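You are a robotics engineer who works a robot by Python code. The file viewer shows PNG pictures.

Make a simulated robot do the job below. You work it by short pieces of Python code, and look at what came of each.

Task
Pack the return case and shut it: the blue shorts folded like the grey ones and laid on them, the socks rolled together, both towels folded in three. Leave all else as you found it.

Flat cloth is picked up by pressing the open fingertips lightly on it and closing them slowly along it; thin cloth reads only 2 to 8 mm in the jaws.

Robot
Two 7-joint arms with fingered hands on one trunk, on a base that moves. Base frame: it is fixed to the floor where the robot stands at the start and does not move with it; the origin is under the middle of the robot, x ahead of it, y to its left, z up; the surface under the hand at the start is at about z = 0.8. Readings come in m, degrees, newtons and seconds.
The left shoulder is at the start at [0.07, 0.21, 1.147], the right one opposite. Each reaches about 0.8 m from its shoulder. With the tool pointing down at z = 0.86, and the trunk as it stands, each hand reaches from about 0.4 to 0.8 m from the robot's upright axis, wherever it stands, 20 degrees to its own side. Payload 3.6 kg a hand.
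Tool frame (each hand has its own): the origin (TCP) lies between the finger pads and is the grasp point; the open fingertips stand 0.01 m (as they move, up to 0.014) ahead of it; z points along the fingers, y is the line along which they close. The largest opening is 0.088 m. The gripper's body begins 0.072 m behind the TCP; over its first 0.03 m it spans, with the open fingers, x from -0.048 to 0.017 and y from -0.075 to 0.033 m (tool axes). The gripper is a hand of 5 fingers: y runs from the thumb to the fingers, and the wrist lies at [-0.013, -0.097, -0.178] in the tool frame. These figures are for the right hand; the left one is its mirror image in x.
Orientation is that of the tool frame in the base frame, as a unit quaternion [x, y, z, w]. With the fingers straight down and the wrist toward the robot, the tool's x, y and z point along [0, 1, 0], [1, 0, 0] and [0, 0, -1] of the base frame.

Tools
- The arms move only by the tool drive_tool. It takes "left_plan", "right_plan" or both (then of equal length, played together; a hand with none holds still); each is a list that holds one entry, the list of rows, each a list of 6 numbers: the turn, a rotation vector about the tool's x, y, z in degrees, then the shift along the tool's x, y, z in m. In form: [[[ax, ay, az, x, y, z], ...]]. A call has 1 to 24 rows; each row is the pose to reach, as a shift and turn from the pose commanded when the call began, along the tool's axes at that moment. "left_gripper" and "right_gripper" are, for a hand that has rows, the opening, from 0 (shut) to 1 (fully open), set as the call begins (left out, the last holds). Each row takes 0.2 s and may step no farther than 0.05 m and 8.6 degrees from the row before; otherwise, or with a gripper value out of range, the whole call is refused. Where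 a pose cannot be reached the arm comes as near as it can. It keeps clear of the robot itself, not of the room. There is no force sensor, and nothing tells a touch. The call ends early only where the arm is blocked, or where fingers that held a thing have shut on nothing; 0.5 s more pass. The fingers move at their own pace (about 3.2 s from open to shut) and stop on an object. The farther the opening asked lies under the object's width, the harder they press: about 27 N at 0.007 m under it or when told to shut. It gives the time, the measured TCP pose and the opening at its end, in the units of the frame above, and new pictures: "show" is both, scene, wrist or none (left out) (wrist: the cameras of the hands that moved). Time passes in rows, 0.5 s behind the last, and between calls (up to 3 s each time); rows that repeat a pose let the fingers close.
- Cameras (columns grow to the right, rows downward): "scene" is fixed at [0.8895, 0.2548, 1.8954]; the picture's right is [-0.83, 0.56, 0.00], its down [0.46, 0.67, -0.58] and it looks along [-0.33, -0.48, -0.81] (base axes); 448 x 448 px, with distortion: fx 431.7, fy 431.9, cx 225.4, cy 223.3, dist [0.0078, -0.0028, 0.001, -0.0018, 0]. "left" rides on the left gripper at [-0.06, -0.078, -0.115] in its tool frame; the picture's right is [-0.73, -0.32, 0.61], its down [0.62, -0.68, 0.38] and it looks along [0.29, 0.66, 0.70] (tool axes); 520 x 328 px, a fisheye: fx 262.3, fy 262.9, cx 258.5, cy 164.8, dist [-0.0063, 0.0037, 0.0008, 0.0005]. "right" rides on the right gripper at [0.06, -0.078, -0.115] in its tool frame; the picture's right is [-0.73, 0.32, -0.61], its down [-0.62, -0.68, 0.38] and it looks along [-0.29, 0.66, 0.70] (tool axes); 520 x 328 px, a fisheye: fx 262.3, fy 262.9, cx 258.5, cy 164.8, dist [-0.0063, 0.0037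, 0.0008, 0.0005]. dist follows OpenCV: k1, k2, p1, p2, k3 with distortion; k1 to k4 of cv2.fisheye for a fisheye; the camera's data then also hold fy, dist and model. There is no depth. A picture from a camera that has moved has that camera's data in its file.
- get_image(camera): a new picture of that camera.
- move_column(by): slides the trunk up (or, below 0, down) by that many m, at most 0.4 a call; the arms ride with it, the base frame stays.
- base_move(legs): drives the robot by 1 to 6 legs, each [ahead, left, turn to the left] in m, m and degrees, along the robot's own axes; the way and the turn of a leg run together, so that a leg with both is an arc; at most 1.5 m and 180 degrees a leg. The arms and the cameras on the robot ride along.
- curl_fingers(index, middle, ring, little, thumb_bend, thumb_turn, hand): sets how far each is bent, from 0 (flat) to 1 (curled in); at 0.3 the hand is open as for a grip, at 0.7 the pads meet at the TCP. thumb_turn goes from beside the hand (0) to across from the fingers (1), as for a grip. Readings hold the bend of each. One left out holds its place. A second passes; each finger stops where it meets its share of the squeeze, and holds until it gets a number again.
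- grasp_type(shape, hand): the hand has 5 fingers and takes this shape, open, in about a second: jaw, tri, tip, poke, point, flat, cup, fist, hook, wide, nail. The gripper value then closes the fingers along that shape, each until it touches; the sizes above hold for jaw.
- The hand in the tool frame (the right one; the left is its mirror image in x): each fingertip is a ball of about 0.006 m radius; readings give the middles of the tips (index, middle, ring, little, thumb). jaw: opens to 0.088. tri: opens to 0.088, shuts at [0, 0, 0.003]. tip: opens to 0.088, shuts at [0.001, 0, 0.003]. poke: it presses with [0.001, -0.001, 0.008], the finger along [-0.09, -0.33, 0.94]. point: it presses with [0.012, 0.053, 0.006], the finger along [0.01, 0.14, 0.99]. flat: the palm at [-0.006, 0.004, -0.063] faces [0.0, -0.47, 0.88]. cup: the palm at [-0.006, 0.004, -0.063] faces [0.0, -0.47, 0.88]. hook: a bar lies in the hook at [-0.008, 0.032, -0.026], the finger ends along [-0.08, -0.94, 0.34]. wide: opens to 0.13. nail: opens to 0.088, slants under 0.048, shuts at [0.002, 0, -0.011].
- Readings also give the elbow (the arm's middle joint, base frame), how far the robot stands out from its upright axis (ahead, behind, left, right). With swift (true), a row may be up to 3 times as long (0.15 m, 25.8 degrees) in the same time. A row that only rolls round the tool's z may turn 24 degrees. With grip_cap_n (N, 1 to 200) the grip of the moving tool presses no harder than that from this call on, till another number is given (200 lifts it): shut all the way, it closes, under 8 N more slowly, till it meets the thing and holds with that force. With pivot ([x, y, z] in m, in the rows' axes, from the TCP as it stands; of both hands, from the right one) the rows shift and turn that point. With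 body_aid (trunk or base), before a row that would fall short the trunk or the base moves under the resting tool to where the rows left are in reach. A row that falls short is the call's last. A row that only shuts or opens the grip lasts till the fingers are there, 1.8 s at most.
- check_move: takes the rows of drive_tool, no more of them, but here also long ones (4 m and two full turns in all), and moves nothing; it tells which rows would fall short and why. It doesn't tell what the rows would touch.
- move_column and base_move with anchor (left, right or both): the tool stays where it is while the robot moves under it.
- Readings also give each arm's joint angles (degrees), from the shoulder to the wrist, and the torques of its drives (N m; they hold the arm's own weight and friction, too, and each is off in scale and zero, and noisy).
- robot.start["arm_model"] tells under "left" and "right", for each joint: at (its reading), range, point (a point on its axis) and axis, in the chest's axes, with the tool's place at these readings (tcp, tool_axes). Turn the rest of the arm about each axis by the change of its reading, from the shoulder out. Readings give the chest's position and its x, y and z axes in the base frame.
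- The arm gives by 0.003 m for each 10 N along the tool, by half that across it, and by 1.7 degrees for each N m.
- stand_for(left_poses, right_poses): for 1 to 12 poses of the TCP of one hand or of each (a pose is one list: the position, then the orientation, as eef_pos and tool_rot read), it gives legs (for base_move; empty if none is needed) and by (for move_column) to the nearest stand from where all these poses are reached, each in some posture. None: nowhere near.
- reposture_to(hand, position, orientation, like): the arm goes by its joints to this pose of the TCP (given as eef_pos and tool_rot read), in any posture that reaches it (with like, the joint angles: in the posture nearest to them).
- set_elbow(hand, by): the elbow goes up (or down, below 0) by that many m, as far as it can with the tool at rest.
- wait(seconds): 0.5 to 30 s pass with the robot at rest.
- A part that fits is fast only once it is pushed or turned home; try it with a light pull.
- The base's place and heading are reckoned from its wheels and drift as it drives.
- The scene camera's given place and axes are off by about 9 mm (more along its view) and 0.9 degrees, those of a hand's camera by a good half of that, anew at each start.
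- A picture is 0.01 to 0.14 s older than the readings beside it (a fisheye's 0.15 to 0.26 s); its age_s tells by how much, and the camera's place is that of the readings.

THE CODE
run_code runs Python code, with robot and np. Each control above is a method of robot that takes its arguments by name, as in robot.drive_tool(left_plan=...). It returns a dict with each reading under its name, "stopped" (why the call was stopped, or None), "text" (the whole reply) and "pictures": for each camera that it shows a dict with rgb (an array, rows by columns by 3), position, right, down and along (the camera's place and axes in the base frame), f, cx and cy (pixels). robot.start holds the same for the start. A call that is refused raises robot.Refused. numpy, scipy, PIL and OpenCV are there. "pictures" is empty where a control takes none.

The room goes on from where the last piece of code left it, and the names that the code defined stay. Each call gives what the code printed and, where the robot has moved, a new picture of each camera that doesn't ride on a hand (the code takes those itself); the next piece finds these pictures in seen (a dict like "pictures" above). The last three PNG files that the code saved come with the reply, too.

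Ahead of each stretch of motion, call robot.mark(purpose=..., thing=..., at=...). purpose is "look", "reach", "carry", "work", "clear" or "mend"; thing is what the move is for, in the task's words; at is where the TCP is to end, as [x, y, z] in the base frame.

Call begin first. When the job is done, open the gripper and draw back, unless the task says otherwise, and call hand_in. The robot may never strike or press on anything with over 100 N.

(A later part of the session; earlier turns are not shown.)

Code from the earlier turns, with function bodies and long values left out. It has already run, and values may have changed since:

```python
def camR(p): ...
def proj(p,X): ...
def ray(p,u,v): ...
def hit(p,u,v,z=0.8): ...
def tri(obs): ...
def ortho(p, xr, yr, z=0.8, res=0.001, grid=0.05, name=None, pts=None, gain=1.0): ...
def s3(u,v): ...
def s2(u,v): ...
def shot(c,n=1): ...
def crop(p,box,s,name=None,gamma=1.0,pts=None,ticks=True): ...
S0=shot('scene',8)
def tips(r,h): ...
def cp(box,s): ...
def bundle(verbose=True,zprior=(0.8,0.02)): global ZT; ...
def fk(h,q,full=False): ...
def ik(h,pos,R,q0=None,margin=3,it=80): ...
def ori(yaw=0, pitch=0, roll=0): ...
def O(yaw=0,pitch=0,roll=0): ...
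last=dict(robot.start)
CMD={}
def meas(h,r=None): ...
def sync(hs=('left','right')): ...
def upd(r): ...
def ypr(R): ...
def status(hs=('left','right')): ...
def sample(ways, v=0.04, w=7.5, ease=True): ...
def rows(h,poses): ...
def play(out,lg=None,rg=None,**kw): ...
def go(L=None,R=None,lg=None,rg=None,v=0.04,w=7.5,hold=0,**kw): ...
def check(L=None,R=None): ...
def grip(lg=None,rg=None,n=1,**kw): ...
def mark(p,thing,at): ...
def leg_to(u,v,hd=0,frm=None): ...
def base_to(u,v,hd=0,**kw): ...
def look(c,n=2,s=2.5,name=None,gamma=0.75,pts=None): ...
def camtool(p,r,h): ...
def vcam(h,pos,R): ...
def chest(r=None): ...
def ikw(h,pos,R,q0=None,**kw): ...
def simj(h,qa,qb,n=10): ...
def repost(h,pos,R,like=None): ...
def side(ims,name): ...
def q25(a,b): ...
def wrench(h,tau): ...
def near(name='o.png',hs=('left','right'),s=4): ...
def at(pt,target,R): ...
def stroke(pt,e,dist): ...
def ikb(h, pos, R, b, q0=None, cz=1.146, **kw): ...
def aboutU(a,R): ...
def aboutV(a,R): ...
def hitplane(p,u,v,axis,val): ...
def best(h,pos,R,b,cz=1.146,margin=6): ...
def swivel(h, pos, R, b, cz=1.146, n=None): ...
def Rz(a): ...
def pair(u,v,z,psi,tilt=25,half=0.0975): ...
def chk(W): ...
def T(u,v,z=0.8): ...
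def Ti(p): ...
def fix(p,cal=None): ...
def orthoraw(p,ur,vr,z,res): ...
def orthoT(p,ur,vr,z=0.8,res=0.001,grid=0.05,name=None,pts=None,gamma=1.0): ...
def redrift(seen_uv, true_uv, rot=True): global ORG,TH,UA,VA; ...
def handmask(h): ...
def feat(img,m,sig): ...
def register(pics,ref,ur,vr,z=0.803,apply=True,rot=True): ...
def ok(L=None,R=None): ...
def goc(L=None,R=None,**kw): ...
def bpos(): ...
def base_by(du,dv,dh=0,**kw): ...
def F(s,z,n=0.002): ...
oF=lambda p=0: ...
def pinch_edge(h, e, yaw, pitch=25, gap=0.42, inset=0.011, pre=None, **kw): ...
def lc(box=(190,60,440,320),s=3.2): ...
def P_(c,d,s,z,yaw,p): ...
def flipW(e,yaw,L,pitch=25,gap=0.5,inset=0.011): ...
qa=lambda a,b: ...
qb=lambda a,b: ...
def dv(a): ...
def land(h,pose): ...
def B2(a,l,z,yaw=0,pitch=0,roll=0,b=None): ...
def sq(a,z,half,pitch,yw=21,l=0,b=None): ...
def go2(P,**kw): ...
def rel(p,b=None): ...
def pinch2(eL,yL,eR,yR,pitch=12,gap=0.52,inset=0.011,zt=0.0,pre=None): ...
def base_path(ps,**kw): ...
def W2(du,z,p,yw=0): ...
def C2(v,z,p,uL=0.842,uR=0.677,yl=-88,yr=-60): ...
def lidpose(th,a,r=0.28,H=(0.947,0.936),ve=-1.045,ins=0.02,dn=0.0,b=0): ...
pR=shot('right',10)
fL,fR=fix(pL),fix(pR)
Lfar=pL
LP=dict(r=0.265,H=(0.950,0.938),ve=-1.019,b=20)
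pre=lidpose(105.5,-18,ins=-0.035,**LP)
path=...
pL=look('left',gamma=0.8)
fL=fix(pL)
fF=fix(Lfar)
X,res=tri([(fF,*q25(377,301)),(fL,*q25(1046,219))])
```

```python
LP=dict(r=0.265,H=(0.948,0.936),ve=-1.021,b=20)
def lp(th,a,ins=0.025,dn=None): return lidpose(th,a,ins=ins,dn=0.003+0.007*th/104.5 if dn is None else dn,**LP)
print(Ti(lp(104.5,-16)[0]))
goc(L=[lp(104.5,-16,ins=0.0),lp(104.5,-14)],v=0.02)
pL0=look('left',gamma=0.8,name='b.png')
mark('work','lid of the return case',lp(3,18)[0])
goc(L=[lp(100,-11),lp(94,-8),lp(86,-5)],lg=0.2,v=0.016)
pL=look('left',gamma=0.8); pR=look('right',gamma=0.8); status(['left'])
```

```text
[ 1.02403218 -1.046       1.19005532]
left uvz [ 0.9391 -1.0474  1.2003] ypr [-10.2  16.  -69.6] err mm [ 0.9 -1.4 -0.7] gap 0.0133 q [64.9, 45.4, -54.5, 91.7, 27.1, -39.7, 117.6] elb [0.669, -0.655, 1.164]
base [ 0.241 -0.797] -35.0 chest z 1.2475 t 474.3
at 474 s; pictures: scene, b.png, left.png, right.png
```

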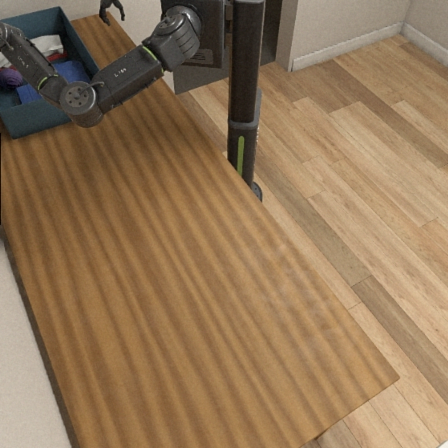

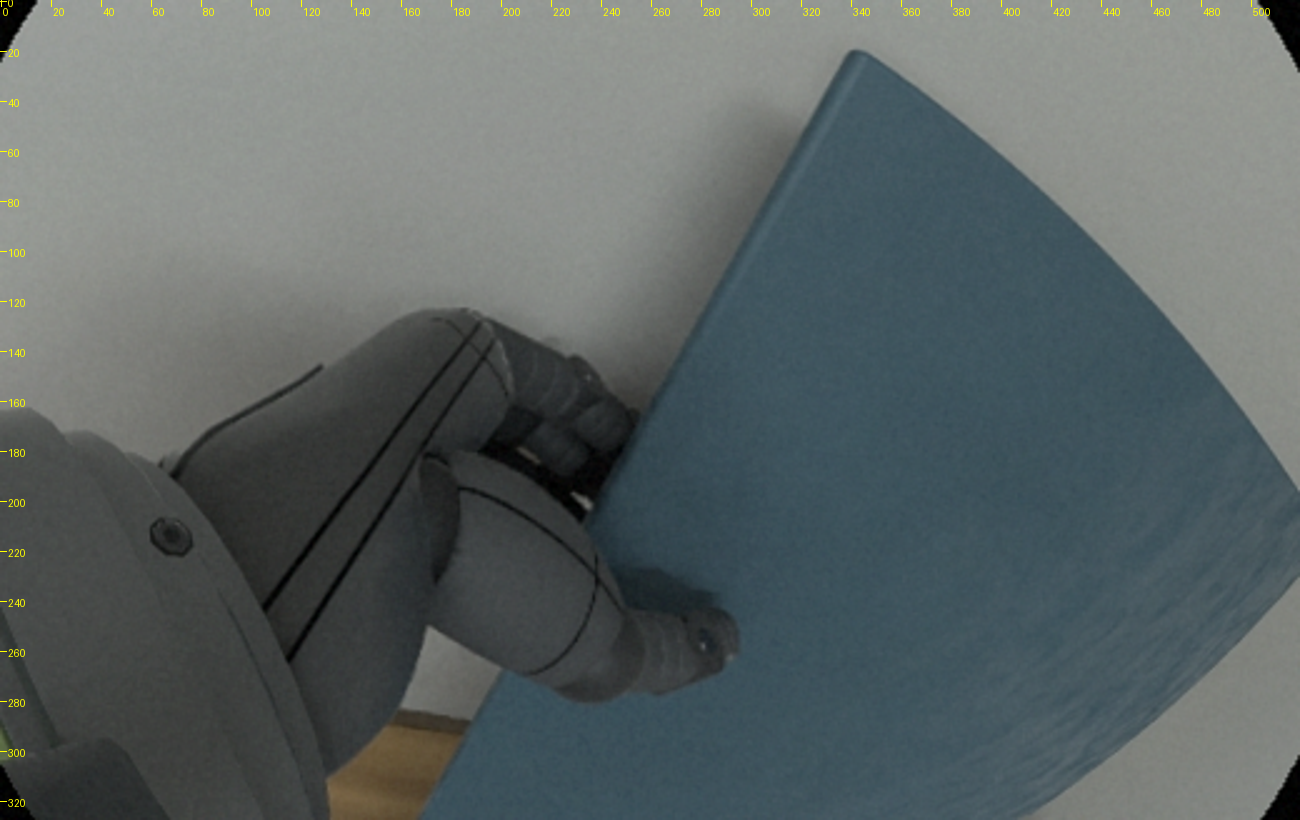

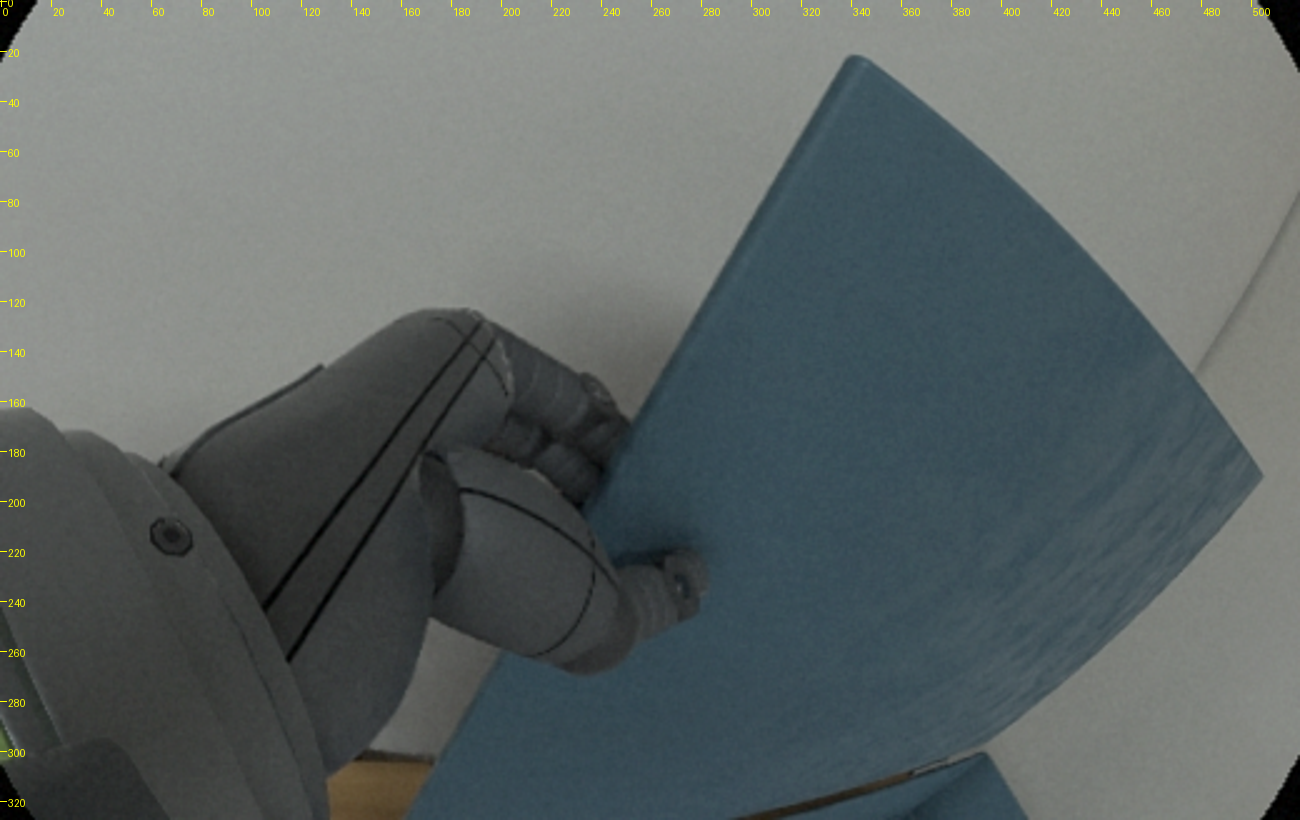

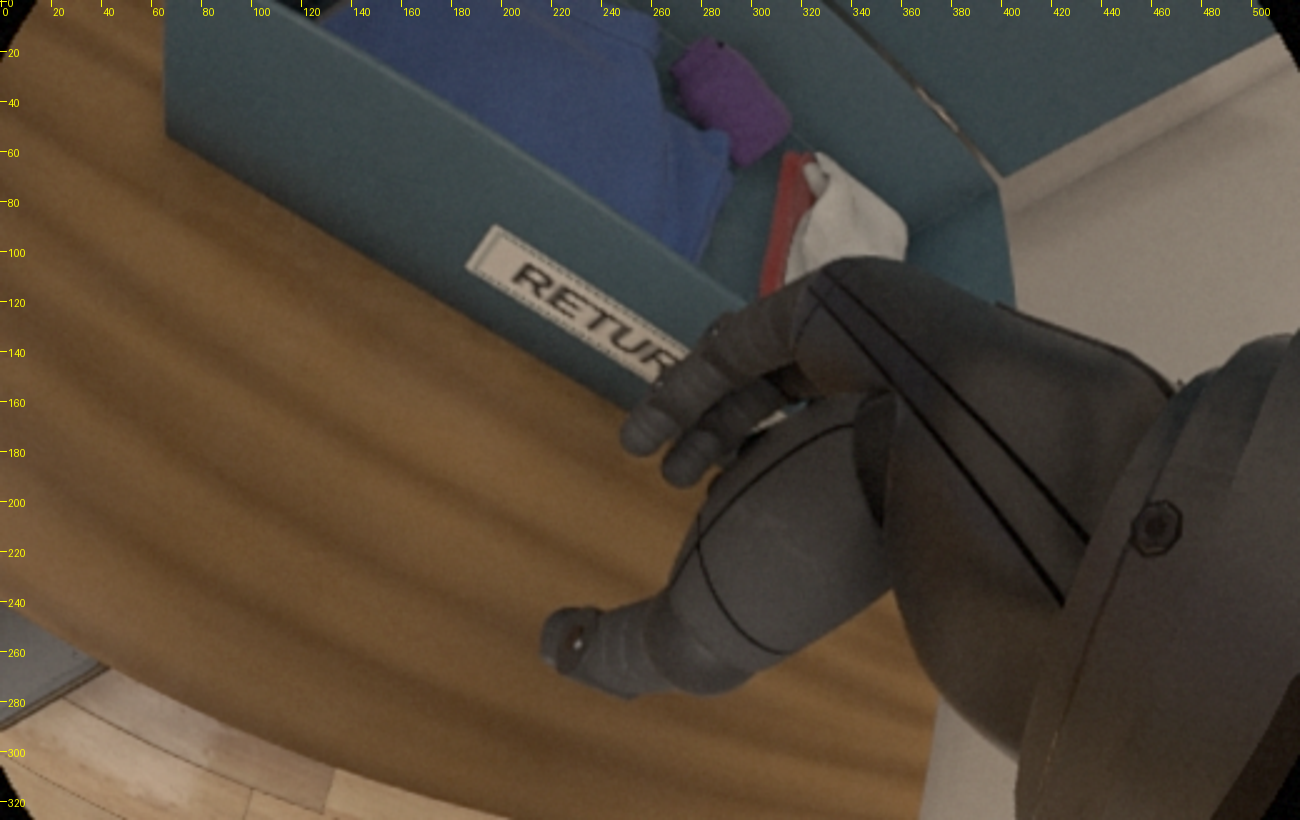

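```python
goc(L=[lp(th,a,ins=i) for th,a,i in [(75,-1,0.025),(62,3,0.025),(49,7,0.024),(36,11,0.023),(23,15,0.022),(14,17,0.021),(9,18,0.02)]],v=[0.028,0.03,0.03,0.03,0.028,0.022,0.016])
S=shot('scene',3); pL=look('left',gamma=0.8); pR=look('right',gamma=0.8); status(['left']); print(last['left_fingertips'])
print([Ti(p).round(4) for p in land('left',meas('left'))])
```

```text
left uvz [ 0.6868 -1.0428  0.9792] ypr [-69.6  68.7  -8.6] err mm [ 0.  -1.8 -1.8] gap 0.0186 q [15.6, 39.7, -54.3, 106.6, -103.4, -29.7, 146.4] elb [0.548, -0.594, 1.01]
base [ 0.241 -0.797] -35.0 chest z 1.2473 t 477.6
[[-0.0057, 0.014, 0.0026], [0.0097, 0.0153, 0.0029], [0.023, 0.0147, 0.0], [0.0359, 0.0167, -0.0101], [0.0004, -0.0157, 0.002]]
[array([ 0.6859, -1.0511,  0.992 ]), array([ 0.7006, -1.0465,  0.9908]), array([ 0.7119, -1.0391,  0.9893]), array([ 0.7216, -1.0263,  0.9928]), array([ 0.6837, -1.0398,  0.964 ])]
at 478 s; pictures: scene, left.png, right.png
```

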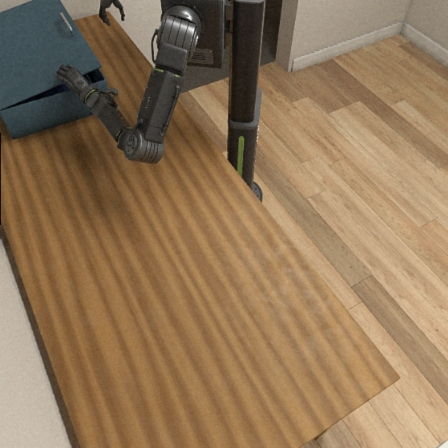

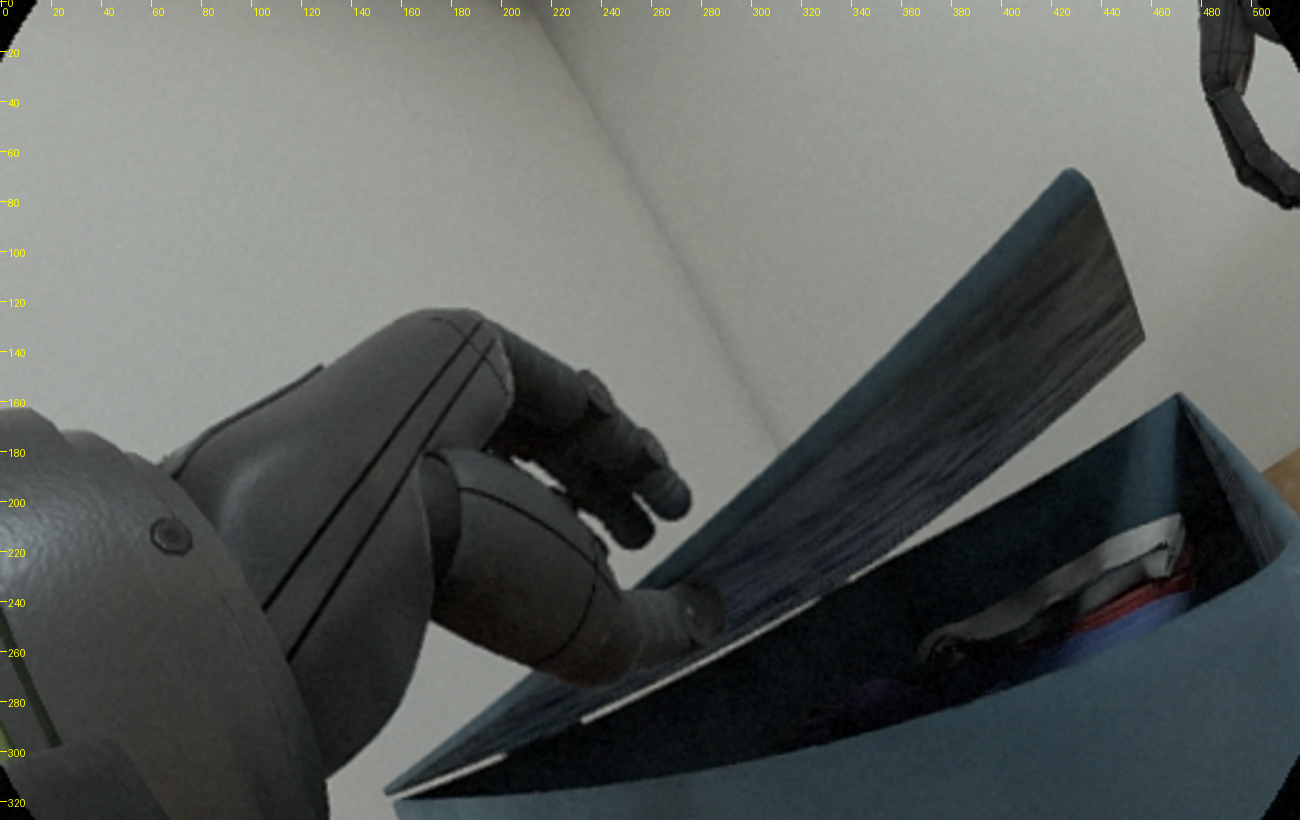

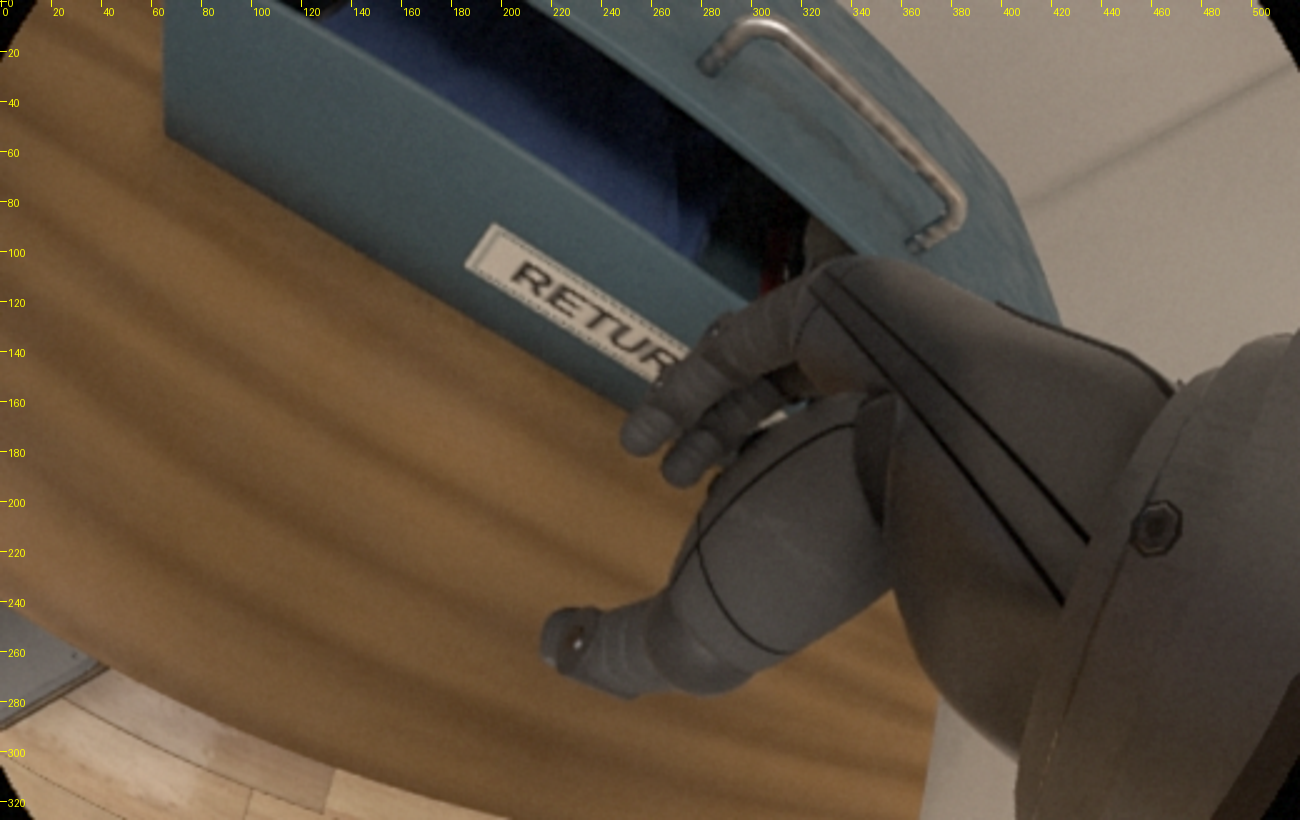

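```python
fL=fix(pL)
print([[hitplane(fL,*q25(*a),1,ve) for a in [(400,801),(700,770),(1000,684),(1250,578)]] for ve in (-1.021,-1.027)])
p0,Rl=CMD['left']; th0=np.array([0.0004,-0.0157,0.002])
def tp(v,z,a): 
    R=lp(3,a)[1]; return at(th0,T(0.683,v,z),R)
goc(L=[tp(-1.036,0.953,20),tp(-1.033,0.9445,22)],v=0.008)
pL=look('left',gamma=0.8); status(['left']); print([Ti(p).round(4) for p in land('left',meas('left'))])
```

```text
[[array([ 0.9172, -1.021 ,  0.9327]), array([ 0.6886, -1.021 ,  0.9332]), array([ 0.6198, -1.021 ,  0.9338]), array([ 0.5811, -1.021 ,  0.9326])], [array([ 0.9404, -1.027 ,  0.9306]), array([ 0.6962, -1.027 ,  0.9311]), array([ 0.6227, -1.027 ,  0.9318]), array([ 0.5813, -1.027 ,  0.9305])]]
left uvz [ 0.6853 -1.0386  0.9585] ypr [-70.2  66.8  -2.8] err mm [ 0.5 -1.7 -1.2] gap 0.0161 q [16.6, 40.9, -56.9, 104.4, -107.9, -29.8, 146.4] elb [0.552, -0.592, 1.015]
base [ 0.241 -0.797] -35.0 chest z 1.2473 t 478.7
[array([ 0.6832, -1.0478,  0.9706]), array([ 0.6979, -1.0433,  0.9709]), array([ 0.7095, -1.036 ,  0.9709]), array([ 0.719 , -1.0236,  0.976 ]), array([ 0.6836, -1.036 ,  0.9443])]
at 479 s; pictures: scene, left.png
```

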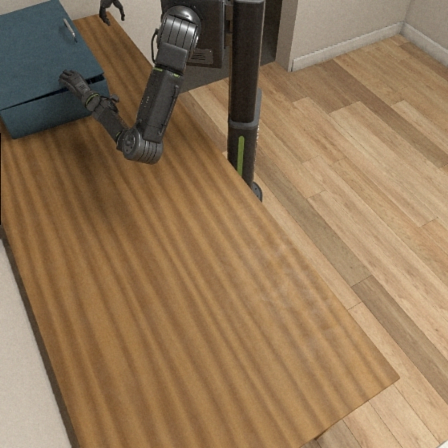

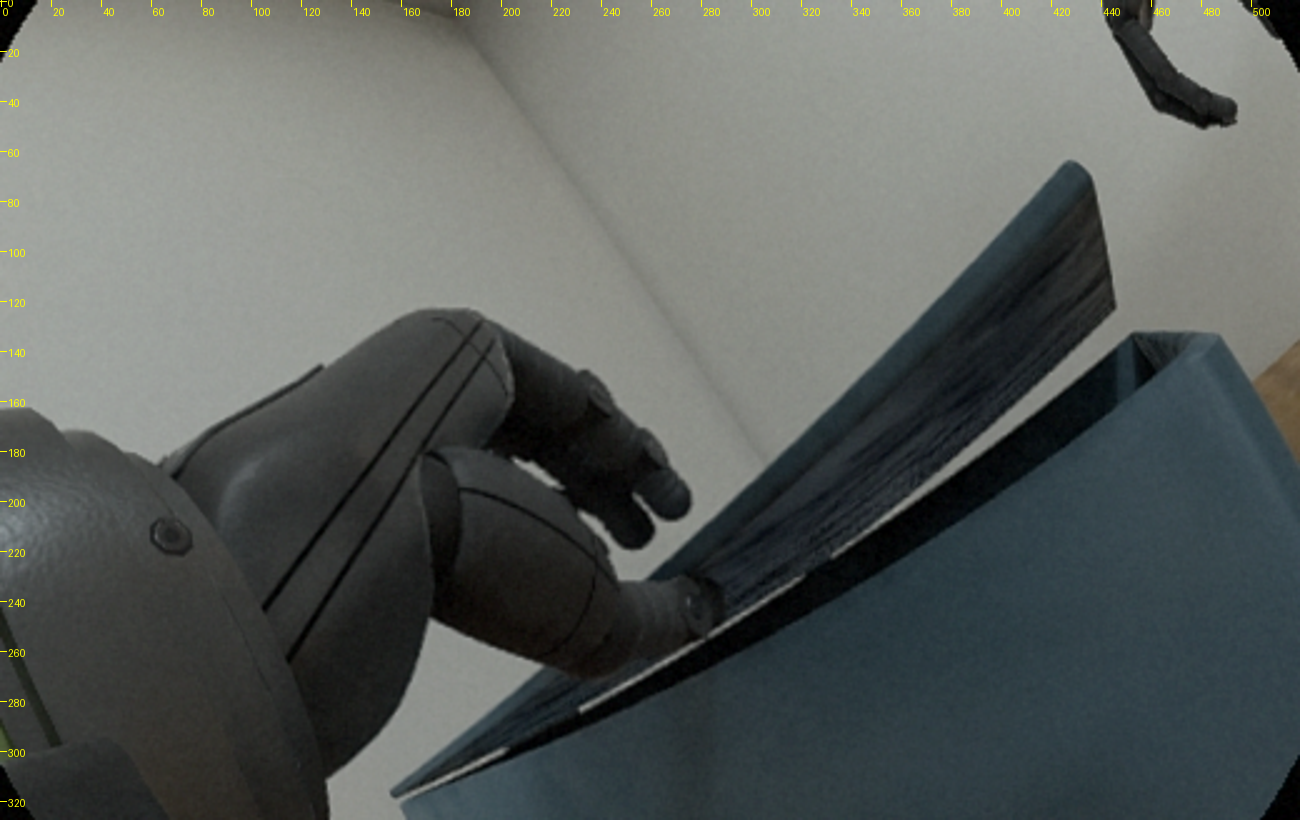

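```python
play({'left':[tp(v,z,22) for v,z in [(-1.029,0.9425),(-1.025,0.941),(-1.021,0.9395),(-1.018,0.938),(-1.015,0.937),(-1.012,0.936),(-1.008,0.936),(-1.002,0.937)]]})
mark('clear','lid of the return case',T(0.68,-0.90,1.0))
pc=CMD['left']
goc(L=[(pc[0]+T(0,0.05,0.02)-T(0,0,0),pc[1]),(T(0.67,-0.89,1.02),O(-62,50))],lg=1.0,v=0.03,hold=5)
S=shot('scene',4); pL=look('left',gamma=0.8); pR=look('right',gamma=0.8); status(['left','right']); crop(S,(0,0,150,150),6,'a.png',gamma=0.7)
```

```text
left uvz [ 0.6708 -0.8911  1.02  ] ypr [-62.2  50.    0. ] err mm [ 0.8 -1.1  0. ] gap 0.079 q [0.9, 77.1, -46.7, 140.8, -61.2, -37.3, 112.0] elb [0.568, -0.463, 1.159]
right uvz [ 0.427  -1.282   0.9898] ypr [-10.   -8.    0.1] err mm [ 0.2 -1.3 -0.9] gap 0.044 q [97.8, 81.2, -112.0, 124.1, 71.5, -50.2, 23.7] elb [0.002, -1.306, 1.247]
base [ 0.241 -0.797] -35.0 chest z 1.2473 t 482.8
at 484 s; pictures: scene, left.png, right.png, a.png
```

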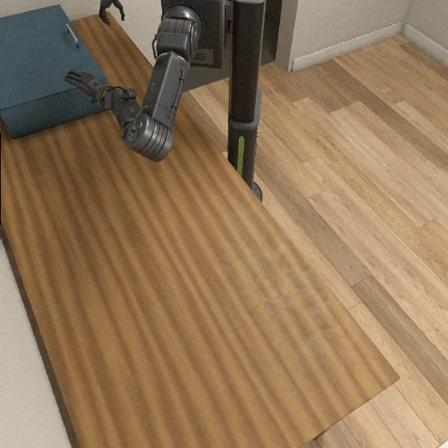

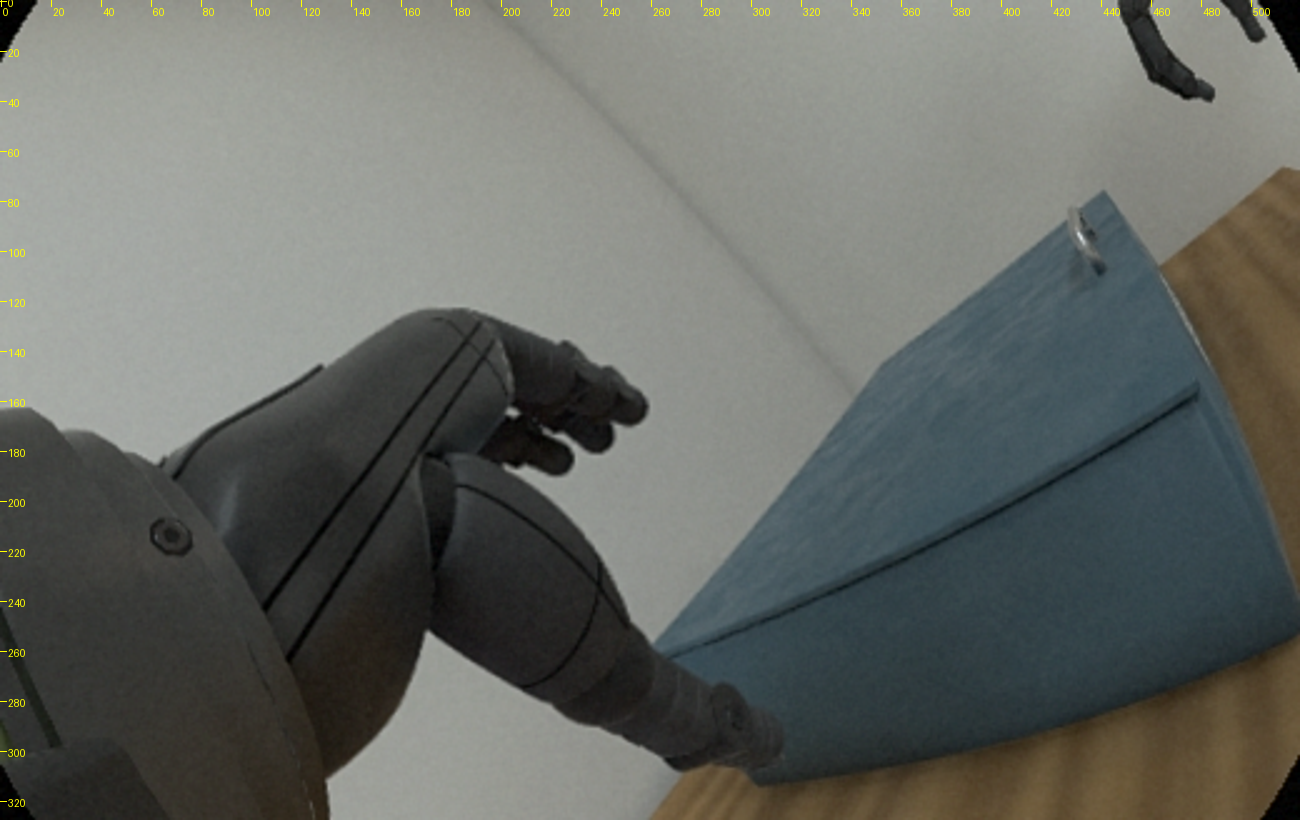

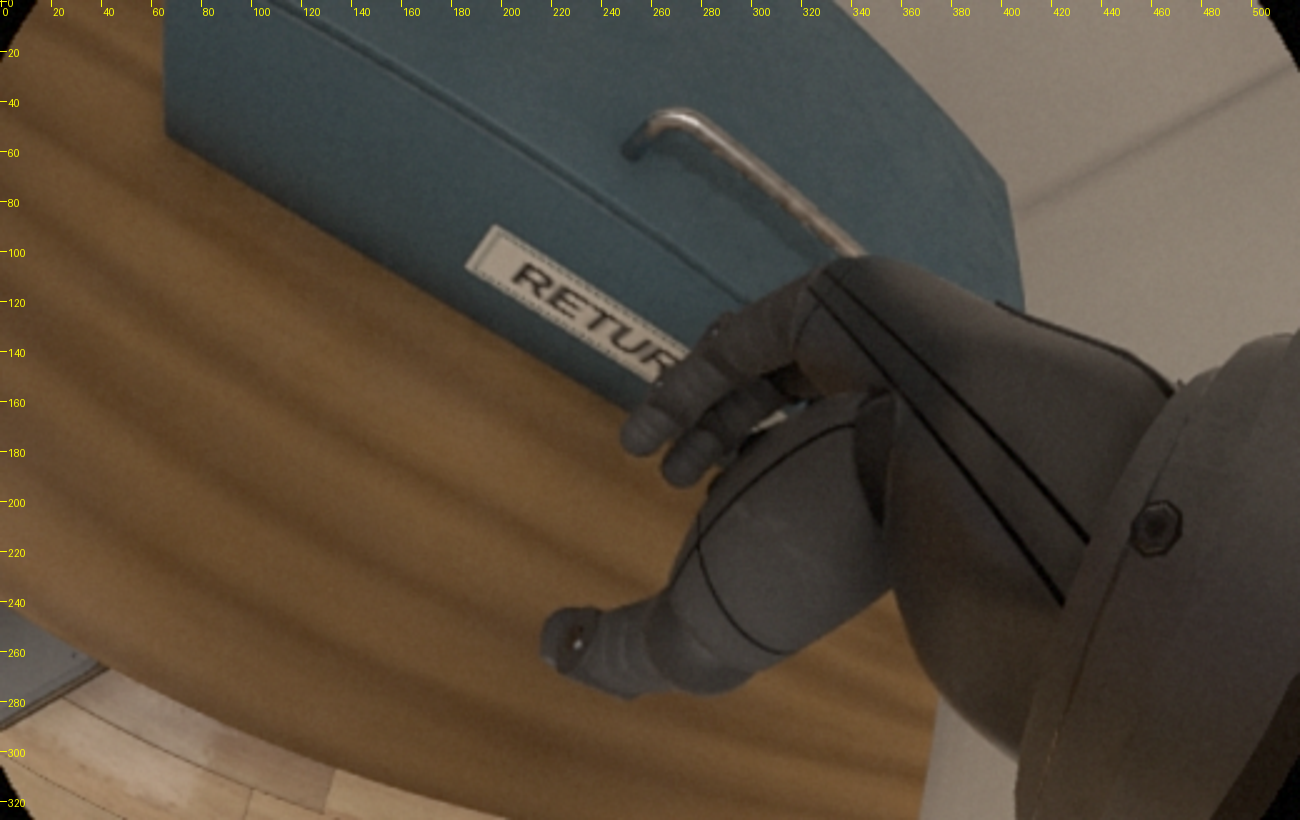

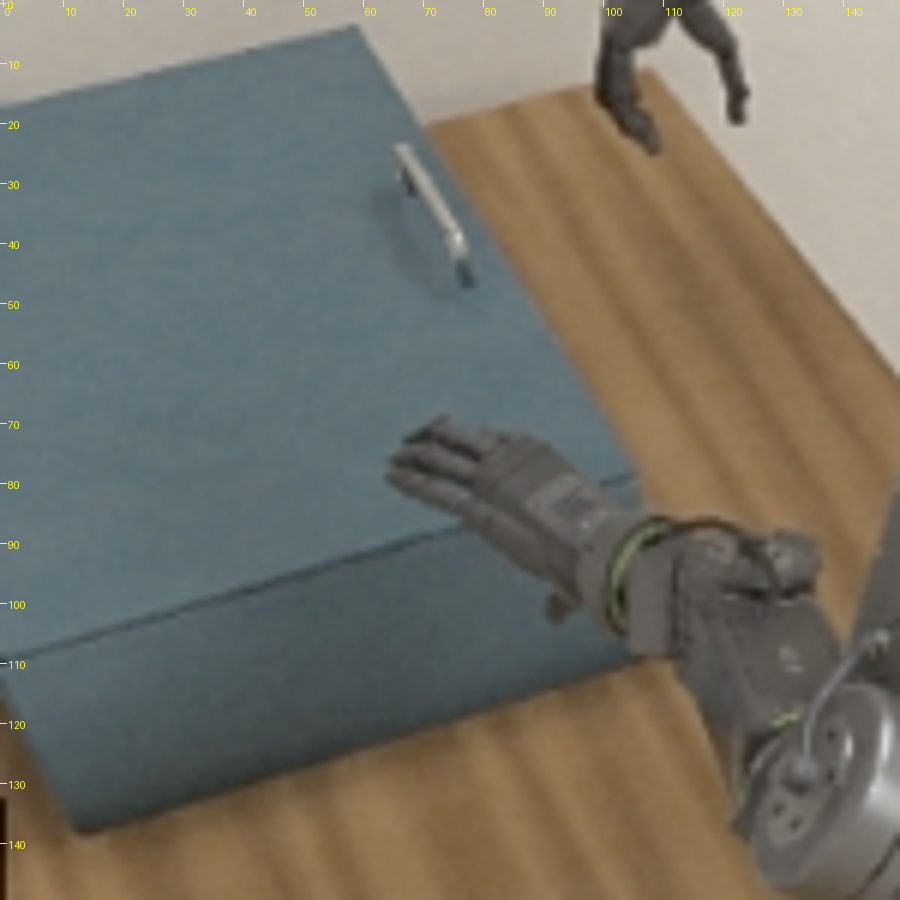

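```python
mark('clear','return case',CMD['right'][0])
grip(rg=1.0,n=1)
S=shot('scene',4)
side([crop(S0,(0,0,224,224),2.8,gamma=0.8),crop(S,(0,0,224,224),2.8,gamma=0.8)],'a.png'); status(['left','right'])
```

```text
left uvz [ 0.6709 -0.8912  1.02  ] ypr [-62.2  50.    0. ] err mm [ 0.9 -1.2  0. ] gap 0.079 q [0.9, 77.1, -46.7, 140.8, -61.2, -37.3, 112.0] elb [0.568, -0.463, 1.158]
right uvz [ 0.4279 -1.2802  0.9897] ypr [-10.   -8.    0.1] err mm [ 1.2  0.4 -1. ] gap 0.0849 q [97.7, 81.0, -112.0, 124.3, 71.2, -50.3, 24.2] elb [0.003, -1.307, 1.247]
base [ 0.241 -0.797] -35.0 chest z 1.2473 t 486.4
at 487 s; pictures: scene, a.png
```

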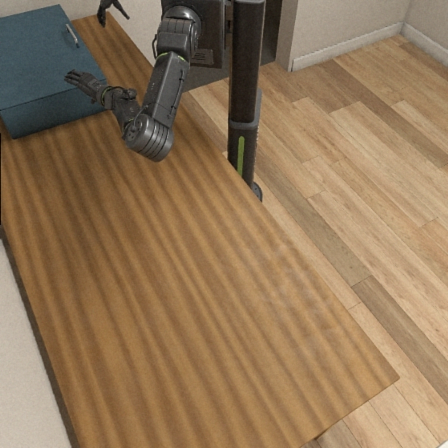

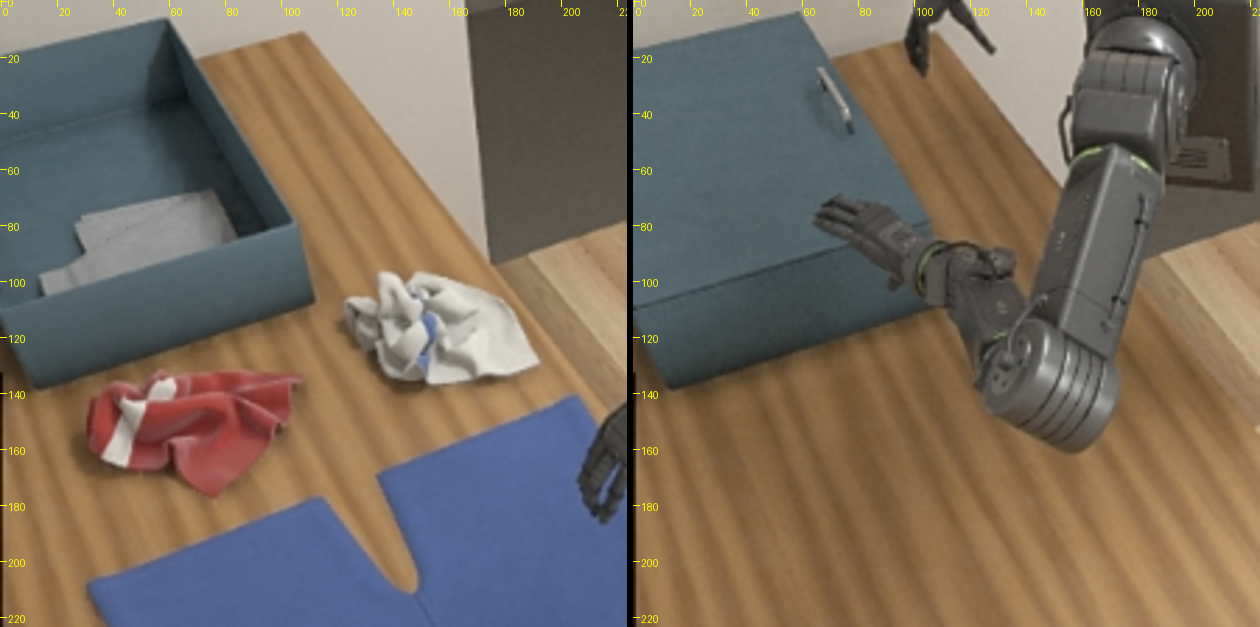

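Request:
hand_in()

```text
Handed in.
```

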